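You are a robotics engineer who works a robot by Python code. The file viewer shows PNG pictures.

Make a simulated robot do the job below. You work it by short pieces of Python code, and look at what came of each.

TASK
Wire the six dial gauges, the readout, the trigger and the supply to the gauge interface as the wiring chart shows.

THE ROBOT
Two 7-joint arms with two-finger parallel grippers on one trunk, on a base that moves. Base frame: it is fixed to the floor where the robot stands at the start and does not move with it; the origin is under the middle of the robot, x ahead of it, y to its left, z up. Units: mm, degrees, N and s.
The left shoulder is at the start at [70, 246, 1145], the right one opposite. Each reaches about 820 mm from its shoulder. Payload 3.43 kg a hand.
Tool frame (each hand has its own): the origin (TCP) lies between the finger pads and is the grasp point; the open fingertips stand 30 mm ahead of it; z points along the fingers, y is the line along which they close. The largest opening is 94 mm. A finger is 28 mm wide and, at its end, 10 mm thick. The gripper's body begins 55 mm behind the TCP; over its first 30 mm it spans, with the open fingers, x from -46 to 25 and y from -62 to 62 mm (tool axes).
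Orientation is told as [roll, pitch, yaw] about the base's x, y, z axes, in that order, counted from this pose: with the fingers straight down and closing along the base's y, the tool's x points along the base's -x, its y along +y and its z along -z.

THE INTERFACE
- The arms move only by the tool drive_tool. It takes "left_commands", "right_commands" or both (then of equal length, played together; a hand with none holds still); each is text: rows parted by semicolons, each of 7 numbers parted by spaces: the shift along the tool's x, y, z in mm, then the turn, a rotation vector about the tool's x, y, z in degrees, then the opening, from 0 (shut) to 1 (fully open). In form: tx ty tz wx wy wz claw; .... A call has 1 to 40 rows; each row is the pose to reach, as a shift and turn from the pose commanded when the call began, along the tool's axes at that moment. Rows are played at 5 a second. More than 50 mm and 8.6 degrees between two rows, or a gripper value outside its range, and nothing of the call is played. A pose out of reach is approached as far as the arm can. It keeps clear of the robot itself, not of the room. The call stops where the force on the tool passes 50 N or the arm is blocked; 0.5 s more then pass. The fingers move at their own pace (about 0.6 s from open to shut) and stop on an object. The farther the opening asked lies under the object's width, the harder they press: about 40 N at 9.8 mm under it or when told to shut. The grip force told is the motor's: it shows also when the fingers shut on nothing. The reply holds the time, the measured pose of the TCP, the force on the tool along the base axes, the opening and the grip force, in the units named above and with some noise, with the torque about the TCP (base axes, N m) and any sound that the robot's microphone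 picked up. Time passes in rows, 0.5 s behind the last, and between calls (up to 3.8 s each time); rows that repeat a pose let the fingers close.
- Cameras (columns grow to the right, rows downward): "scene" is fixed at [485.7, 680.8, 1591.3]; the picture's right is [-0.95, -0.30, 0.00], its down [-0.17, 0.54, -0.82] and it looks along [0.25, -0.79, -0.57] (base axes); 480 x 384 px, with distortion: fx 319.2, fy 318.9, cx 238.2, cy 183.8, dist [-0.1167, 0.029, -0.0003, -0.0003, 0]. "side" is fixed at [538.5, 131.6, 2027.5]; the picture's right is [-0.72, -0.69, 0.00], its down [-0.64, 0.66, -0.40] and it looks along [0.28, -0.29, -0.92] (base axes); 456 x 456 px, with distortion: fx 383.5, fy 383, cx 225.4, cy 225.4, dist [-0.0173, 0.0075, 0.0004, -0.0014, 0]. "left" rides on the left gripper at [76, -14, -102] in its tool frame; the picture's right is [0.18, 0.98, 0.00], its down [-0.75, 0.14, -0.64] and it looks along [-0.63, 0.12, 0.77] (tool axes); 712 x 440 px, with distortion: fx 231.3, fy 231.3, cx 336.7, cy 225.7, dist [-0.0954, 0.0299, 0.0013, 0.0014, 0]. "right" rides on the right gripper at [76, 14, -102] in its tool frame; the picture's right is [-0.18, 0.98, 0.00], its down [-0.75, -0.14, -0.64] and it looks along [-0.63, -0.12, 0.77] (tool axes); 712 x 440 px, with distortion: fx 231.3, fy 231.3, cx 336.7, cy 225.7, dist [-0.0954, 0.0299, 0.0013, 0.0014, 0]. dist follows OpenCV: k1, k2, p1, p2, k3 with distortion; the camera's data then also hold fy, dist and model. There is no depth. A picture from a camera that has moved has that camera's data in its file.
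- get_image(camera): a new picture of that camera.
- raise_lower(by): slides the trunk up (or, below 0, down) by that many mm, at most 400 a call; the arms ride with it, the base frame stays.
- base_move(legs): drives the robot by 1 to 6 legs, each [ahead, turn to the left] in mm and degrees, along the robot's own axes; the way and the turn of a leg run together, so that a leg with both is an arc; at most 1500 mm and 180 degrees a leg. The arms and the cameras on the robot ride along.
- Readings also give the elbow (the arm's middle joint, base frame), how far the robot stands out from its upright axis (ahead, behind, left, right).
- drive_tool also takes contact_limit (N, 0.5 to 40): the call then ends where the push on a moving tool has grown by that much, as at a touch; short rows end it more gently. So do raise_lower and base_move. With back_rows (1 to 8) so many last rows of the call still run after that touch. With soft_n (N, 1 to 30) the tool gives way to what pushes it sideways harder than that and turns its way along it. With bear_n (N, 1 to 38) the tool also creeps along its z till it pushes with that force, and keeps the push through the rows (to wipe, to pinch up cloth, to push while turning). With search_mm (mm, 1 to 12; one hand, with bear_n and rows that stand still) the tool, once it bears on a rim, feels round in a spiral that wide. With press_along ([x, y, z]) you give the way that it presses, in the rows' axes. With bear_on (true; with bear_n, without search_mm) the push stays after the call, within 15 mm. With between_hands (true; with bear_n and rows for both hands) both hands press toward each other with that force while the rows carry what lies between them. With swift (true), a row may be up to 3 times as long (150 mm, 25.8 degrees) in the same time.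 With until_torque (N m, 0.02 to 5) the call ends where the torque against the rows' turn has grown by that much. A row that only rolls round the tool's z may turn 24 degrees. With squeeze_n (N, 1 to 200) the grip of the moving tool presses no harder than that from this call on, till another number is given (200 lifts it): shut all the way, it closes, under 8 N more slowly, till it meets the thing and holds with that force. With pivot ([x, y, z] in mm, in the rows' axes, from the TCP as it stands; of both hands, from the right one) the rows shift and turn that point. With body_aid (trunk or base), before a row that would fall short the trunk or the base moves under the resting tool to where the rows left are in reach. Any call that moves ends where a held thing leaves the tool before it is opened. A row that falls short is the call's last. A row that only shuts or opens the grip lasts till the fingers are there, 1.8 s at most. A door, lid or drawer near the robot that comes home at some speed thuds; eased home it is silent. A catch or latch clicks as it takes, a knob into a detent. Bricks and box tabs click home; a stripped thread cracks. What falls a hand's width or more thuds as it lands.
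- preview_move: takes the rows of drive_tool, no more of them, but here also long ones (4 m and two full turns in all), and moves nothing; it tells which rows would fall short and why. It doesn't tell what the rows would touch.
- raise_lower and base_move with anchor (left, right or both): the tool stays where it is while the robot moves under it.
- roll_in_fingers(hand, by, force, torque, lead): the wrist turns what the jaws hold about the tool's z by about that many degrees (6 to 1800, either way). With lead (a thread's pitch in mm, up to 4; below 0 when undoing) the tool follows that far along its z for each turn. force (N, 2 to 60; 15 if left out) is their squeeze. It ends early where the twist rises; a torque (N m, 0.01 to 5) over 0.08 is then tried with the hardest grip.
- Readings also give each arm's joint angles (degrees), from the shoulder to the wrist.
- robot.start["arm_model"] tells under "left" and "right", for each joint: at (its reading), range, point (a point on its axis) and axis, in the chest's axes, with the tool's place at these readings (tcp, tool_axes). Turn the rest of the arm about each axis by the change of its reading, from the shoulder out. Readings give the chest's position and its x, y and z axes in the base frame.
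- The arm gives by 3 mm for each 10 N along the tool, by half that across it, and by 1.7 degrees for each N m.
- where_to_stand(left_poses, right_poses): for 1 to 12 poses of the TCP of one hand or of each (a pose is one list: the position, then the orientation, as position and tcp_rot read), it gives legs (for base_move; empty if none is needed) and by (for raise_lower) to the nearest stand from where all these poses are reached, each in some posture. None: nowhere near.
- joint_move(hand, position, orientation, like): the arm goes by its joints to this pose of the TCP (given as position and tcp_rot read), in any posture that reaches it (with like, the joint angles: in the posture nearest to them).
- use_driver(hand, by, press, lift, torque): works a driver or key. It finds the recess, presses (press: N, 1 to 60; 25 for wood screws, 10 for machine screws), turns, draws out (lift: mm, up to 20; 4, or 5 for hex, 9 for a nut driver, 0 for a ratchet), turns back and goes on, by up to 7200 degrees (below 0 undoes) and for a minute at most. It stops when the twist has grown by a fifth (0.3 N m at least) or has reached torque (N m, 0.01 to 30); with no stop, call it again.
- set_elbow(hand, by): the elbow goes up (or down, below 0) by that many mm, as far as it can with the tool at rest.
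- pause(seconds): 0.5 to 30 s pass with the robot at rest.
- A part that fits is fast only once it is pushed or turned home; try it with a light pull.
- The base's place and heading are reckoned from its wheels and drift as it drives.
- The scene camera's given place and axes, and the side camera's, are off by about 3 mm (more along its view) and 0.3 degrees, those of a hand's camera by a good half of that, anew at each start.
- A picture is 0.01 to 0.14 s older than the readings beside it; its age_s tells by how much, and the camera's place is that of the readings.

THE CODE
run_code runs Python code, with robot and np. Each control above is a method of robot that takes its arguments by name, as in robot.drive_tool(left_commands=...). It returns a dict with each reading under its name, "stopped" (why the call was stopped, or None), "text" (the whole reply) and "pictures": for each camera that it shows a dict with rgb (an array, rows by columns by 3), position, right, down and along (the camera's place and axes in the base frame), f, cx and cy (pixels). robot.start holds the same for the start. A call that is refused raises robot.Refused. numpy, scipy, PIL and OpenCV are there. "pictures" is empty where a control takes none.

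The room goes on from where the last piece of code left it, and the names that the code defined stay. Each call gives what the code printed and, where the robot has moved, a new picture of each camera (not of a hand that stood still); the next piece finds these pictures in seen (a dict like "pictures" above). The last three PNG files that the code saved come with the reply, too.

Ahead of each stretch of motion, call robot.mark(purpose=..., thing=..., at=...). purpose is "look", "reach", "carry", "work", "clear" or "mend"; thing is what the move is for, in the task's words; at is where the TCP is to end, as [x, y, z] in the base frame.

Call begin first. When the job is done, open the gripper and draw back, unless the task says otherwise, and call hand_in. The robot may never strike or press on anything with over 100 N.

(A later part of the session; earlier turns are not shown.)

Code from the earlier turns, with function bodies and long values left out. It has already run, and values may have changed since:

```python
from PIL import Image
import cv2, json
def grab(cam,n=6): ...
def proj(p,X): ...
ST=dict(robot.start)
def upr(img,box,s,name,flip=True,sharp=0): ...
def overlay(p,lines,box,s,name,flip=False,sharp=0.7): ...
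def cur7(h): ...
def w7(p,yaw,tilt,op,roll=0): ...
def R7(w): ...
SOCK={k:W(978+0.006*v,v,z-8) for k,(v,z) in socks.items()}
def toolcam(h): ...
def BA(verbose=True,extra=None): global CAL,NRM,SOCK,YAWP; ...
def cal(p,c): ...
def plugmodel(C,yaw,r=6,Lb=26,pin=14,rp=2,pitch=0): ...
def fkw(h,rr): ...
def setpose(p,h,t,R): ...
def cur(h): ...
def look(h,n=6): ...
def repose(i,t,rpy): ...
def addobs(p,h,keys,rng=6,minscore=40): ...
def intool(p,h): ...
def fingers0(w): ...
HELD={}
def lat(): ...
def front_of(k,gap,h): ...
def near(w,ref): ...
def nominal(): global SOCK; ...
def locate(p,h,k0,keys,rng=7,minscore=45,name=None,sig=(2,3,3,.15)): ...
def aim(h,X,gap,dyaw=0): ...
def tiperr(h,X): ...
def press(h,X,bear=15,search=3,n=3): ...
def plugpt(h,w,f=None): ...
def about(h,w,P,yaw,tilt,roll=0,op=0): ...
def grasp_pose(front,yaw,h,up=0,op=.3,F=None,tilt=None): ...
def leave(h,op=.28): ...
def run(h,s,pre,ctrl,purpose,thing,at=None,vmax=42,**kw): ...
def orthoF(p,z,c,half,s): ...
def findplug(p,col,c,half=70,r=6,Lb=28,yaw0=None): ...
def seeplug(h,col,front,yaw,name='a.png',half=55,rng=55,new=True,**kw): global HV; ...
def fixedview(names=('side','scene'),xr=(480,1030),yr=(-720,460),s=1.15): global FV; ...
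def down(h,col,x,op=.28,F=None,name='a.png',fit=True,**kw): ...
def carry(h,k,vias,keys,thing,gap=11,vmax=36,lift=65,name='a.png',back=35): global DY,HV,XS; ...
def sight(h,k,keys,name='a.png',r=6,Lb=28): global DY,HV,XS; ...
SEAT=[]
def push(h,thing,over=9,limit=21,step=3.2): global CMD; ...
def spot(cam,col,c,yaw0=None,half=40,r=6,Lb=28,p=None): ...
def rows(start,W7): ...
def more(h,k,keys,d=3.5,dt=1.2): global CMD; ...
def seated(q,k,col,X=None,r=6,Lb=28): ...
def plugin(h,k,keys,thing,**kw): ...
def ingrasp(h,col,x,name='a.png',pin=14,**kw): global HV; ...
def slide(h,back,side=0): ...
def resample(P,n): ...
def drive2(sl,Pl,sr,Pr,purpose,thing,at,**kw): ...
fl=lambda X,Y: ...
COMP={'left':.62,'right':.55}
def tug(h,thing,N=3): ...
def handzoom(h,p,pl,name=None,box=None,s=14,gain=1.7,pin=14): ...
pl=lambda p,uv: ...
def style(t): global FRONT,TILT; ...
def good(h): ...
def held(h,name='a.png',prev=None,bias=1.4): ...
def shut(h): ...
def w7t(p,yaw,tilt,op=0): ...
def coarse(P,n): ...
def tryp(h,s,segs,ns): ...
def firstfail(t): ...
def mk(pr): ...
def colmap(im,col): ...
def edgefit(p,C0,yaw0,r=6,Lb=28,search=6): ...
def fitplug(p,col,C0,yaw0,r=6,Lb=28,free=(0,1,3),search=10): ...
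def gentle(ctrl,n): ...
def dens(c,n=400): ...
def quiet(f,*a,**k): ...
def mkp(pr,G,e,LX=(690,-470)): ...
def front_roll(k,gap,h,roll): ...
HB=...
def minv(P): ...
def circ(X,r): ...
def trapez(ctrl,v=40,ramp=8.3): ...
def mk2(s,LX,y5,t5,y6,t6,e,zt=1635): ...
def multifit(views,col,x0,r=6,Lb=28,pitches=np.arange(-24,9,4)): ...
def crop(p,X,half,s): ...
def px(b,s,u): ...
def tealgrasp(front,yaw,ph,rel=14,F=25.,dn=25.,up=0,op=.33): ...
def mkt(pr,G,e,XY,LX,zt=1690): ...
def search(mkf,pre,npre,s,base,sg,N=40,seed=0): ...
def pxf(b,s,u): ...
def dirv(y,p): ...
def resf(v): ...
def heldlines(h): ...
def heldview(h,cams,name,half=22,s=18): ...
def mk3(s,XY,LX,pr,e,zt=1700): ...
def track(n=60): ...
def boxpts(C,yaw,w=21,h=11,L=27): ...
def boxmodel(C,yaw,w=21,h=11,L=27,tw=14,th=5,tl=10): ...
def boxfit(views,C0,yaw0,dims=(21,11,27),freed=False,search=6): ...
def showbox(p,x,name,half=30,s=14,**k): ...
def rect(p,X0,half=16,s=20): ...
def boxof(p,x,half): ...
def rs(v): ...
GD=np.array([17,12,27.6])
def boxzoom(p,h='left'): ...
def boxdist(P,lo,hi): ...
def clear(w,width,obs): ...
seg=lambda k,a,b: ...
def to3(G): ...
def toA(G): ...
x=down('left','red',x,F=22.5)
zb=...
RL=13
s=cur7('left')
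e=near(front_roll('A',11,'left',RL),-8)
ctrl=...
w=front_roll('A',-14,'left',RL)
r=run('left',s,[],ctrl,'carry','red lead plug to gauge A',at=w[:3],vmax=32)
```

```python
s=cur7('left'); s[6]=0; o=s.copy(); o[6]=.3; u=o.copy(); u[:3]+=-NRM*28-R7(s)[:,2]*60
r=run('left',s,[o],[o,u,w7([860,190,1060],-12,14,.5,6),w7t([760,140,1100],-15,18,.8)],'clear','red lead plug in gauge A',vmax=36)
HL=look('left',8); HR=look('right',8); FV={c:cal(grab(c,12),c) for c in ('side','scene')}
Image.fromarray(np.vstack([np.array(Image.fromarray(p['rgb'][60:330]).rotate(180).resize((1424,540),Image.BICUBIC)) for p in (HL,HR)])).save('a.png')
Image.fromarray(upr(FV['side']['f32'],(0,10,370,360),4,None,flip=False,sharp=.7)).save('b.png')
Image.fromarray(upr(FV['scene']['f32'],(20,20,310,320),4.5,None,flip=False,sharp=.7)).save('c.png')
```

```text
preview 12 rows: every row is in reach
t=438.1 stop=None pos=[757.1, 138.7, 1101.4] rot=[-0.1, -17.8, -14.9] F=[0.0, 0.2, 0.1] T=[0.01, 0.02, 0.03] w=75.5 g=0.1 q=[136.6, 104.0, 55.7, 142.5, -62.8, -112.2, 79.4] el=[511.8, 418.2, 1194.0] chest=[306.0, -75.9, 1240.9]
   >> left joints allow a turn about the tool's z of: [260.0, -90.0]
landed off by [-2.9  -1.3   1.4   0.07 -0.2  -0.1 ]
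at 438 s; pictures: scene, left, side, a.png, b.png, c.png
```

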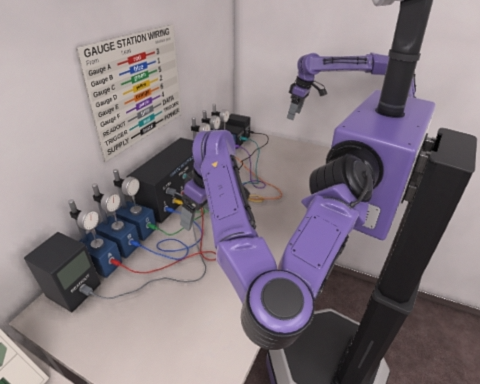

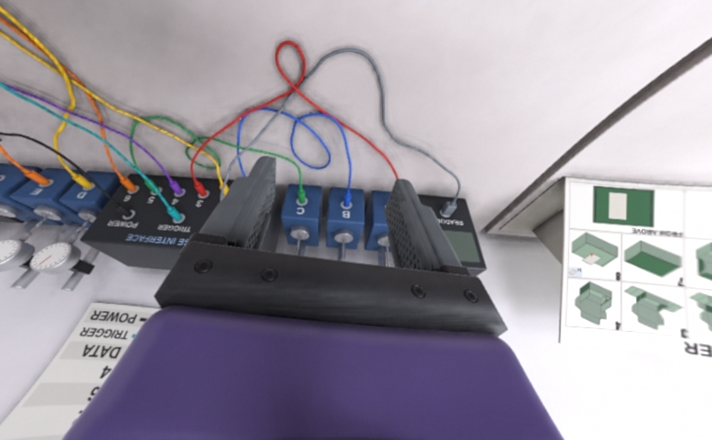

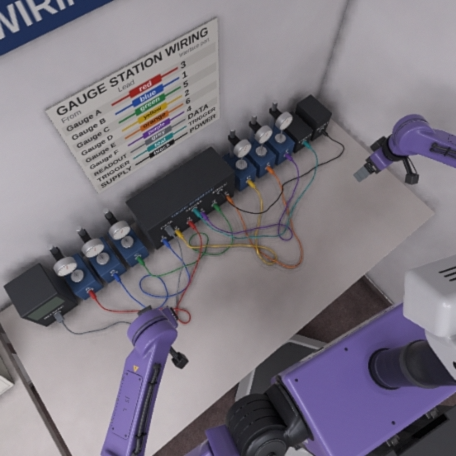

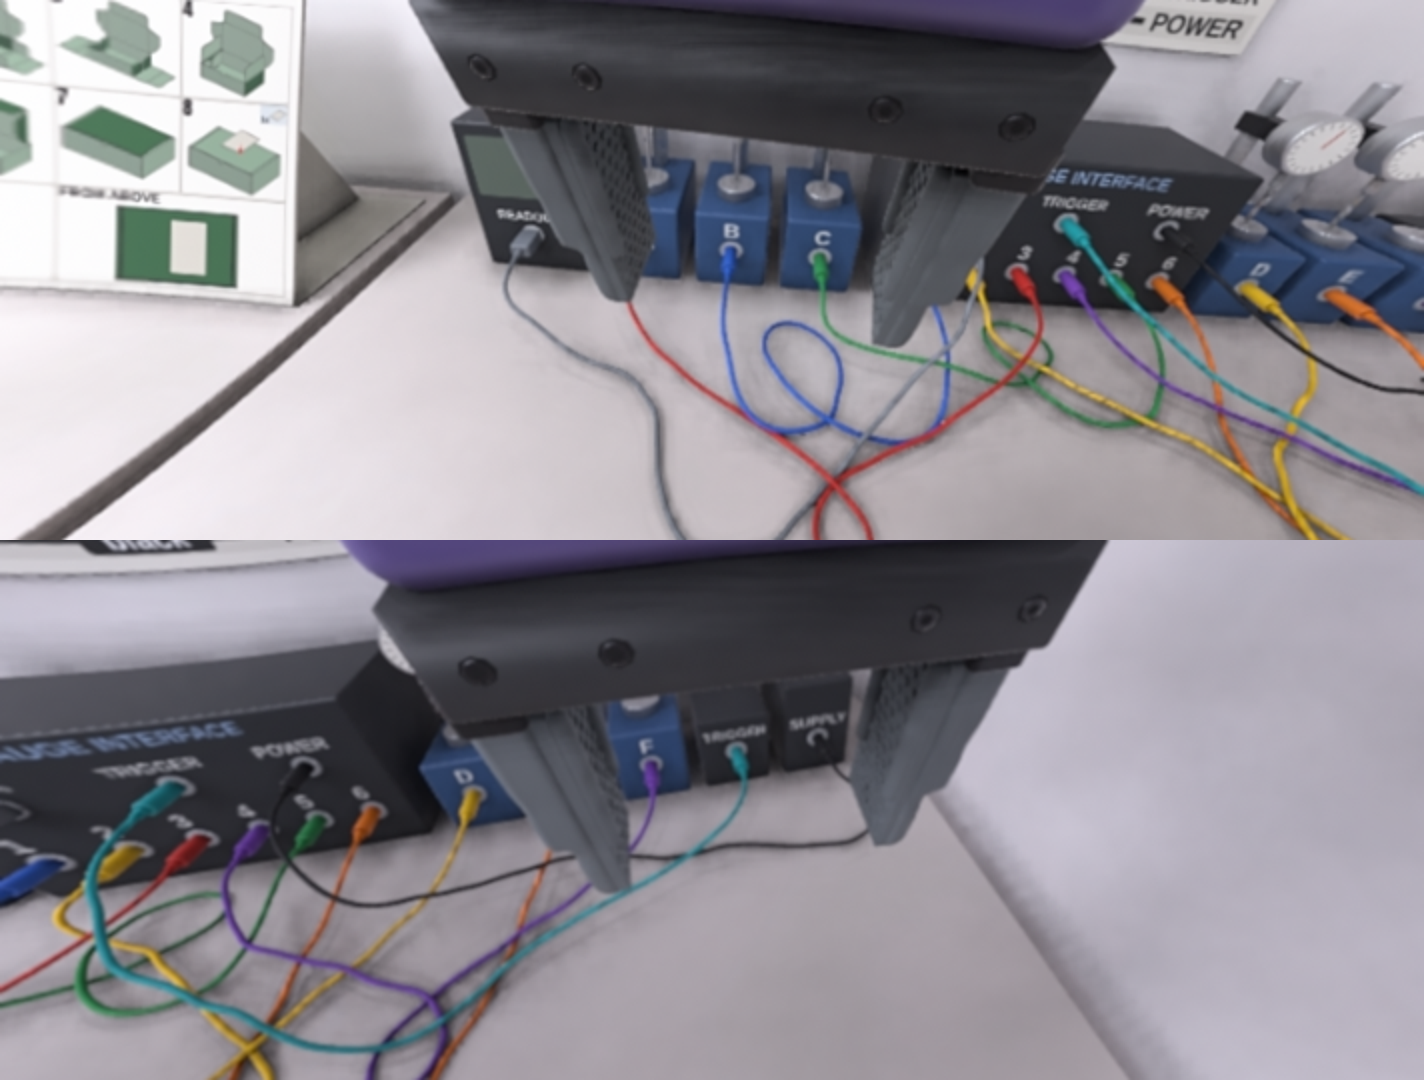

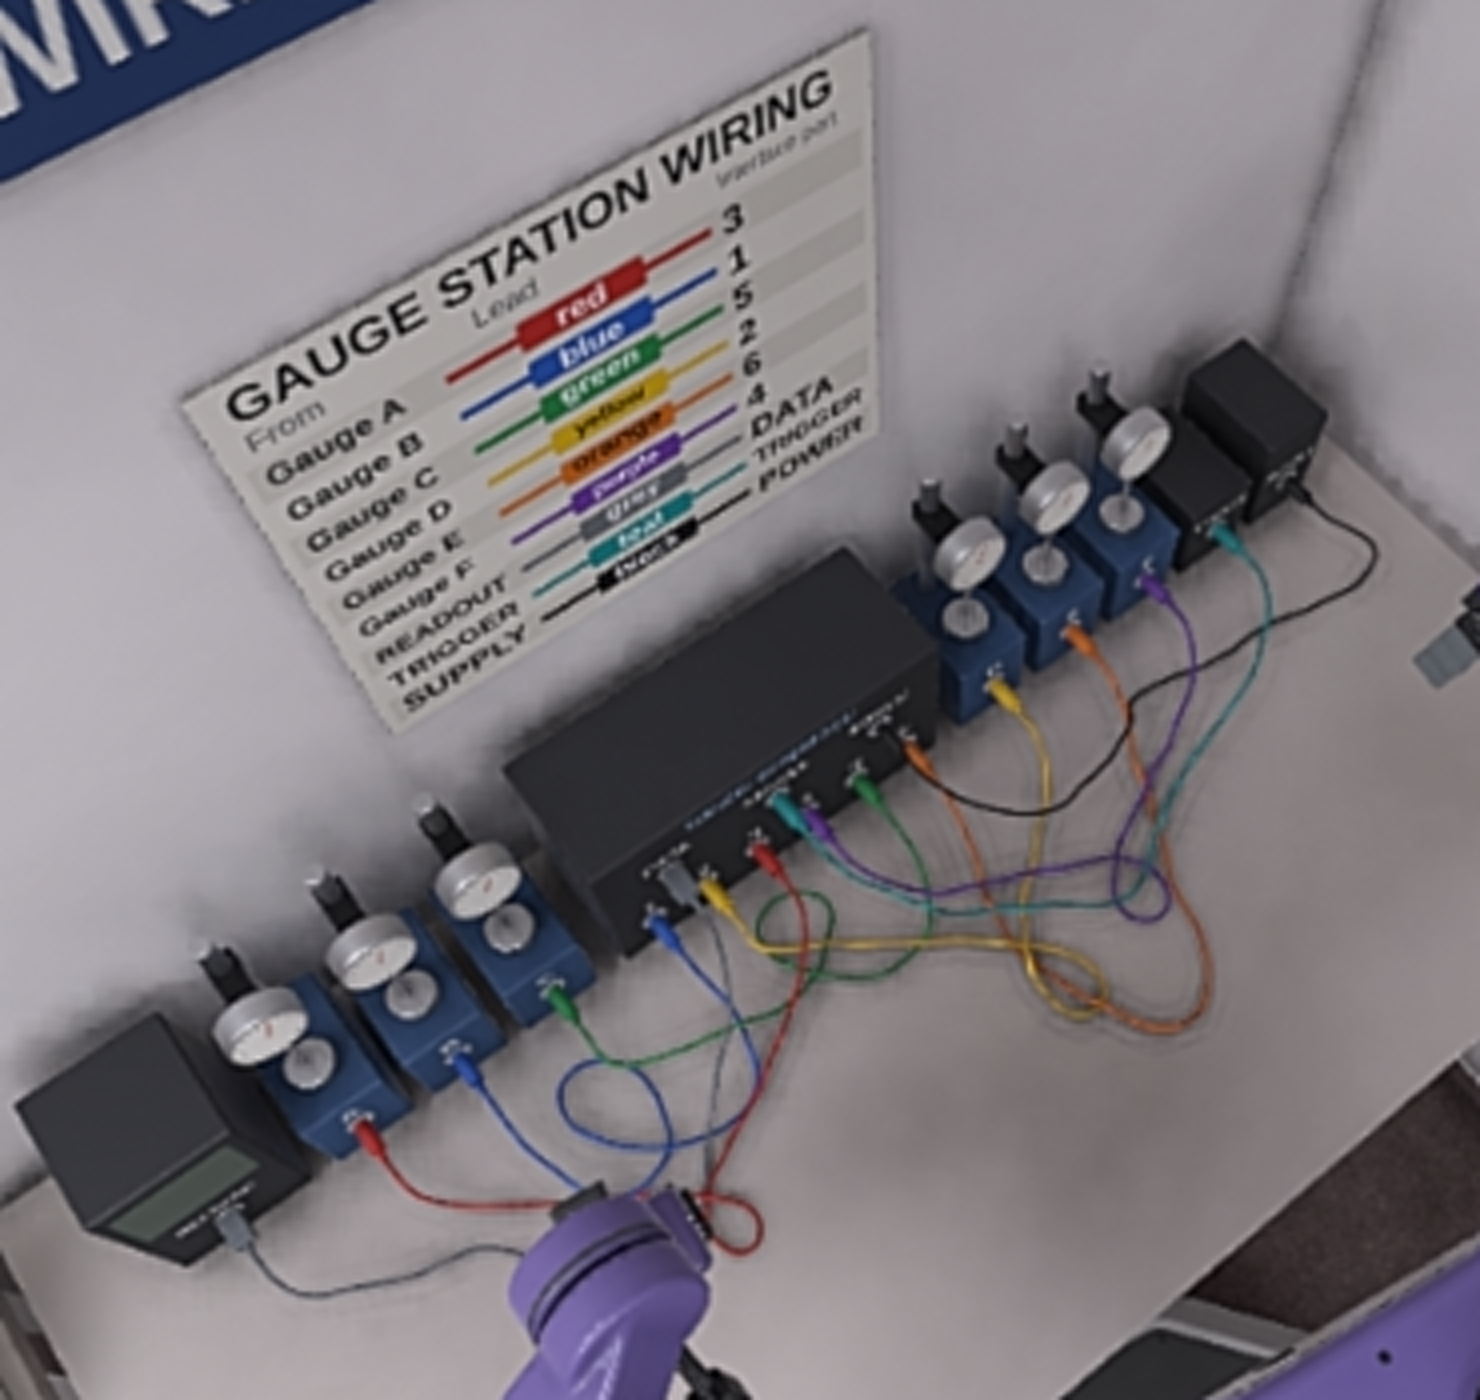

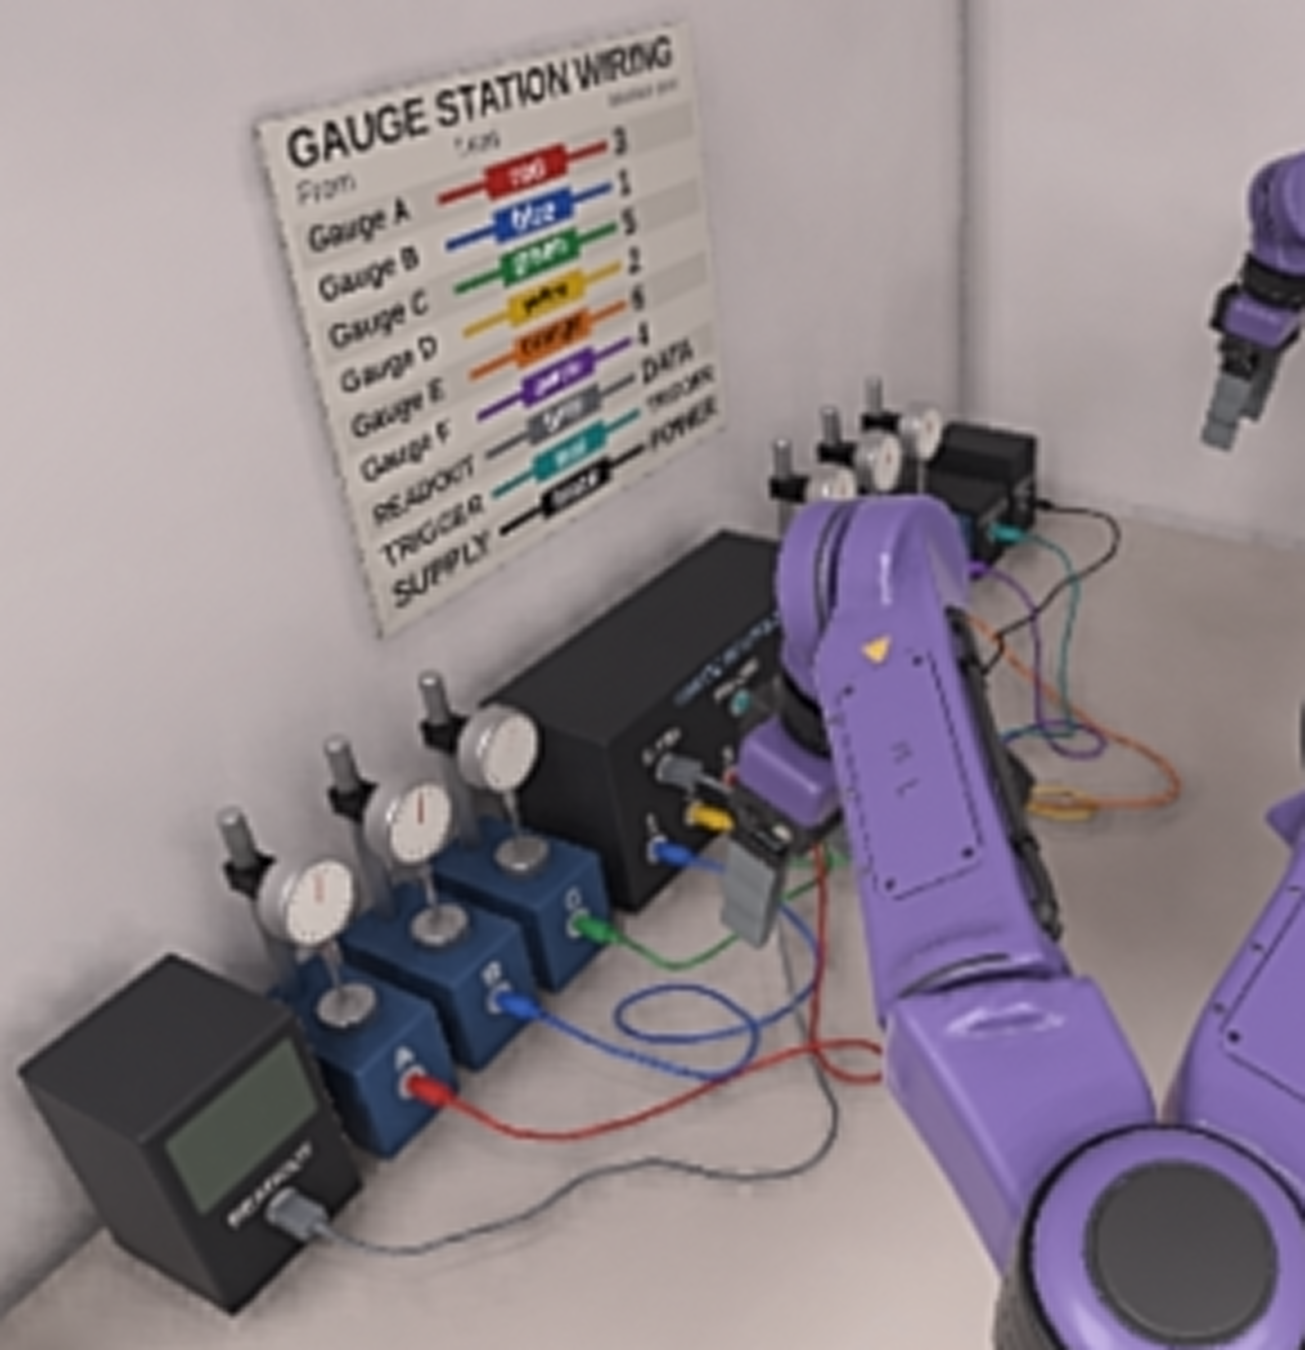

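```python
VW={'L':cal(HL,'left'),'R':cal(HR,'right'),'sc':FV['scene'],'sd':FV['side']}
pick={'RO':'sc','A':'sc','B':'sc','C':'sc','1':'sc','DATA':'sc','2':'R','3':'R','4':'L','5':'R','6':'L','TRIG':'R','PWR':'L','D':'L','E':'L','F':'sd','T':'sd','S':'sd'}
tiles=[]
for k,c in pick.items():
    p=VW[c]; u=proj(p,SOCK[k]-NRM*15)[0]; half=12 if c in('sc','sd') else 24; Hh,Ww=p['rgb'].shape[:2]; u=np.clip(u,half,[Ww-half,Hh-half]).astype(int)
    Ls=boxmodel(SOCK[k],YAWP,*GD)[:6] if k in('RO','DATA') else plugmodel(SOCK[k],YAWP,6,28,0,.1,0)[:2]
    pp=dict(p); pp['f32']=255*(p['f32']/255)**.75
    a=np.ascontiguousarray(overlay(pp,Ls,(u[0]-half,u[1]-half,u[0]+half,u[1]+half),120//half,None,flip=c in 'LR')); cv2.putText(a,k,(4,20),0,.7,(255,255,255),2); tiles.append(a)
Image.fromarray(np.vstack([np.hstack(tiles[i:i+6]) for i in (0,6,12)])).save('a.png')
st=robot.start['pictures']['side']['rgb']; Image.fromarray(np.hstack([st[60:360,:380],FV['side']['rgb'][60:360,:380]])).resize((1520,600),Image.BICUBIC).save('b.png')
print(len(SEAT),[t for _,t,_ in SEAT])
```

```text
15 ['green lead plug in port 5', 'orange lead plug in port 6', 'orange lead plug in gauge E', 'yellow lead plug in gauge D', 'yellow lead plug in port 2', 'black lead plug in the POWER port', 'black lead plug in SUPPLY', 'purple lead plug in port 4', 'purple lead plug in gauge F', 'teal lead plug in the TRIGGER port', 'teal lead plug in the trigger box', 'grey lead plug in the readout', 'red lead plug in port 3', 'grey lead plug in the DATA port', 'red lead plug in gauge A']
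at 438 s; pictures: a.png, b.png
```

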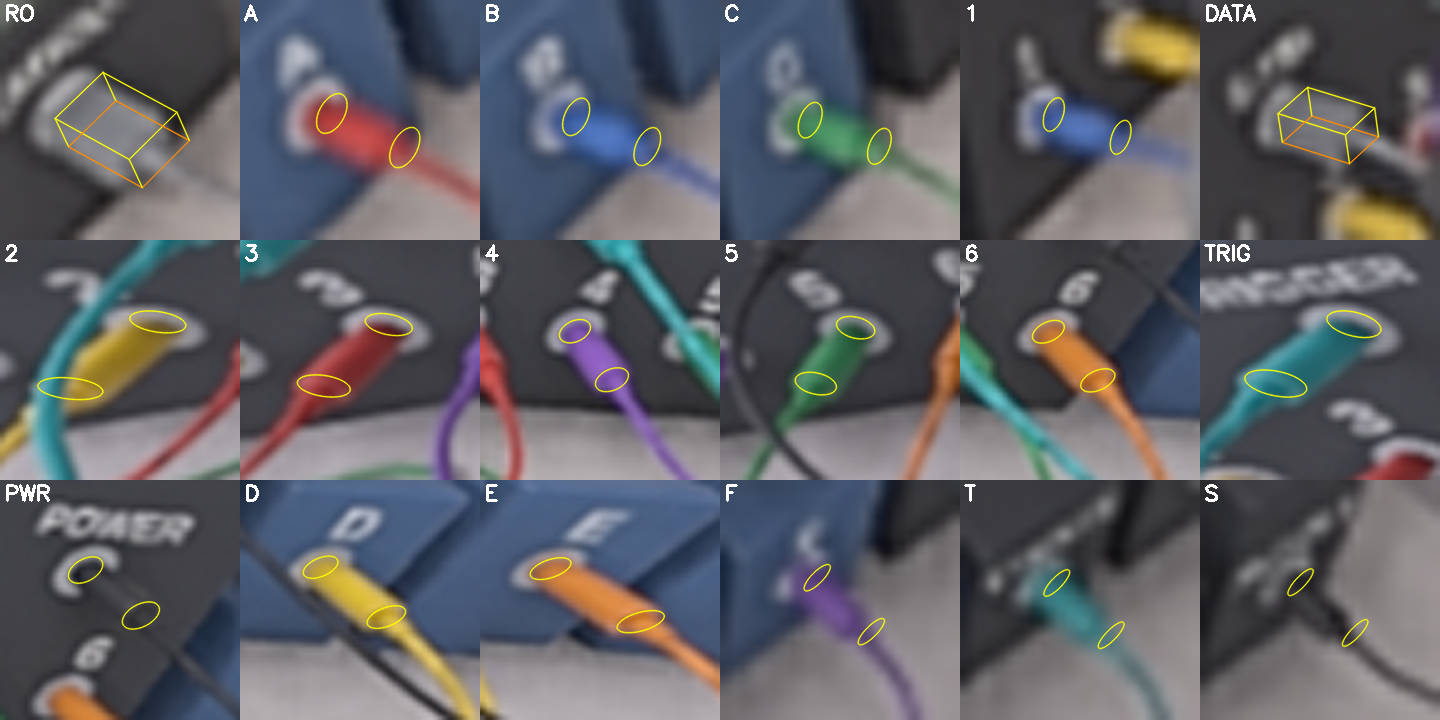

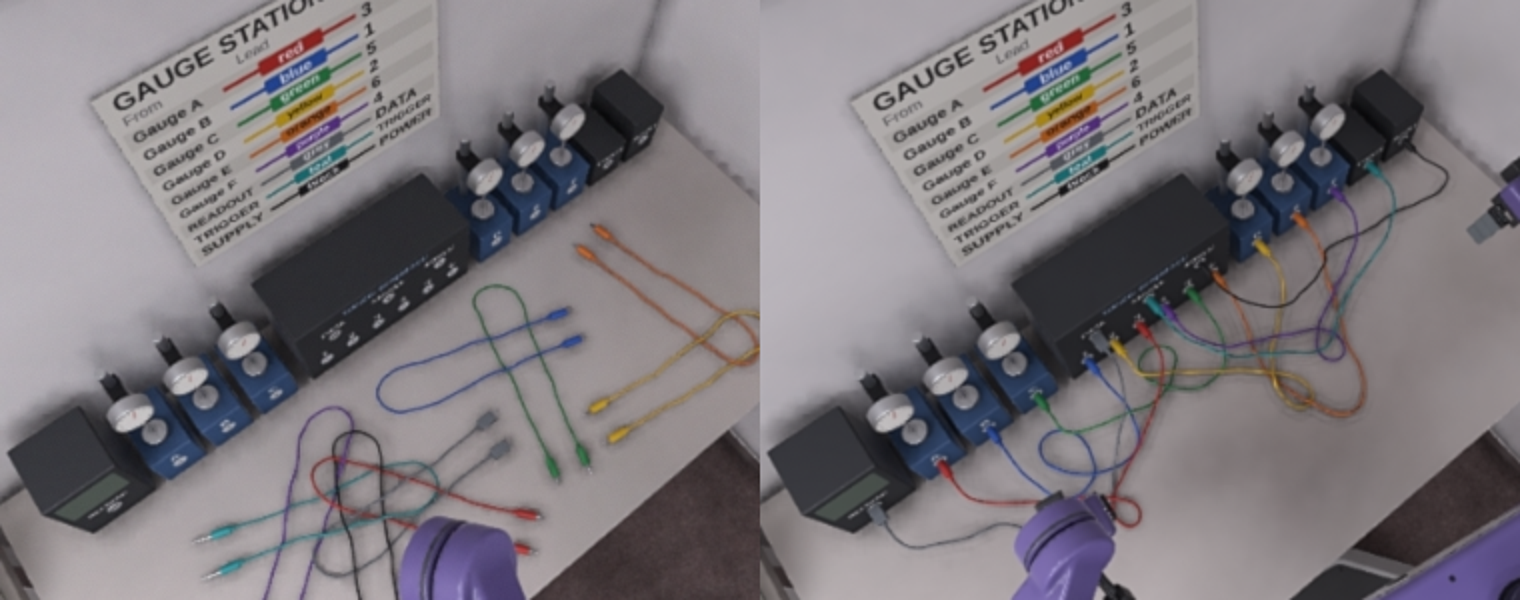

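Request:
hand_in()

```text
Handed in.
```

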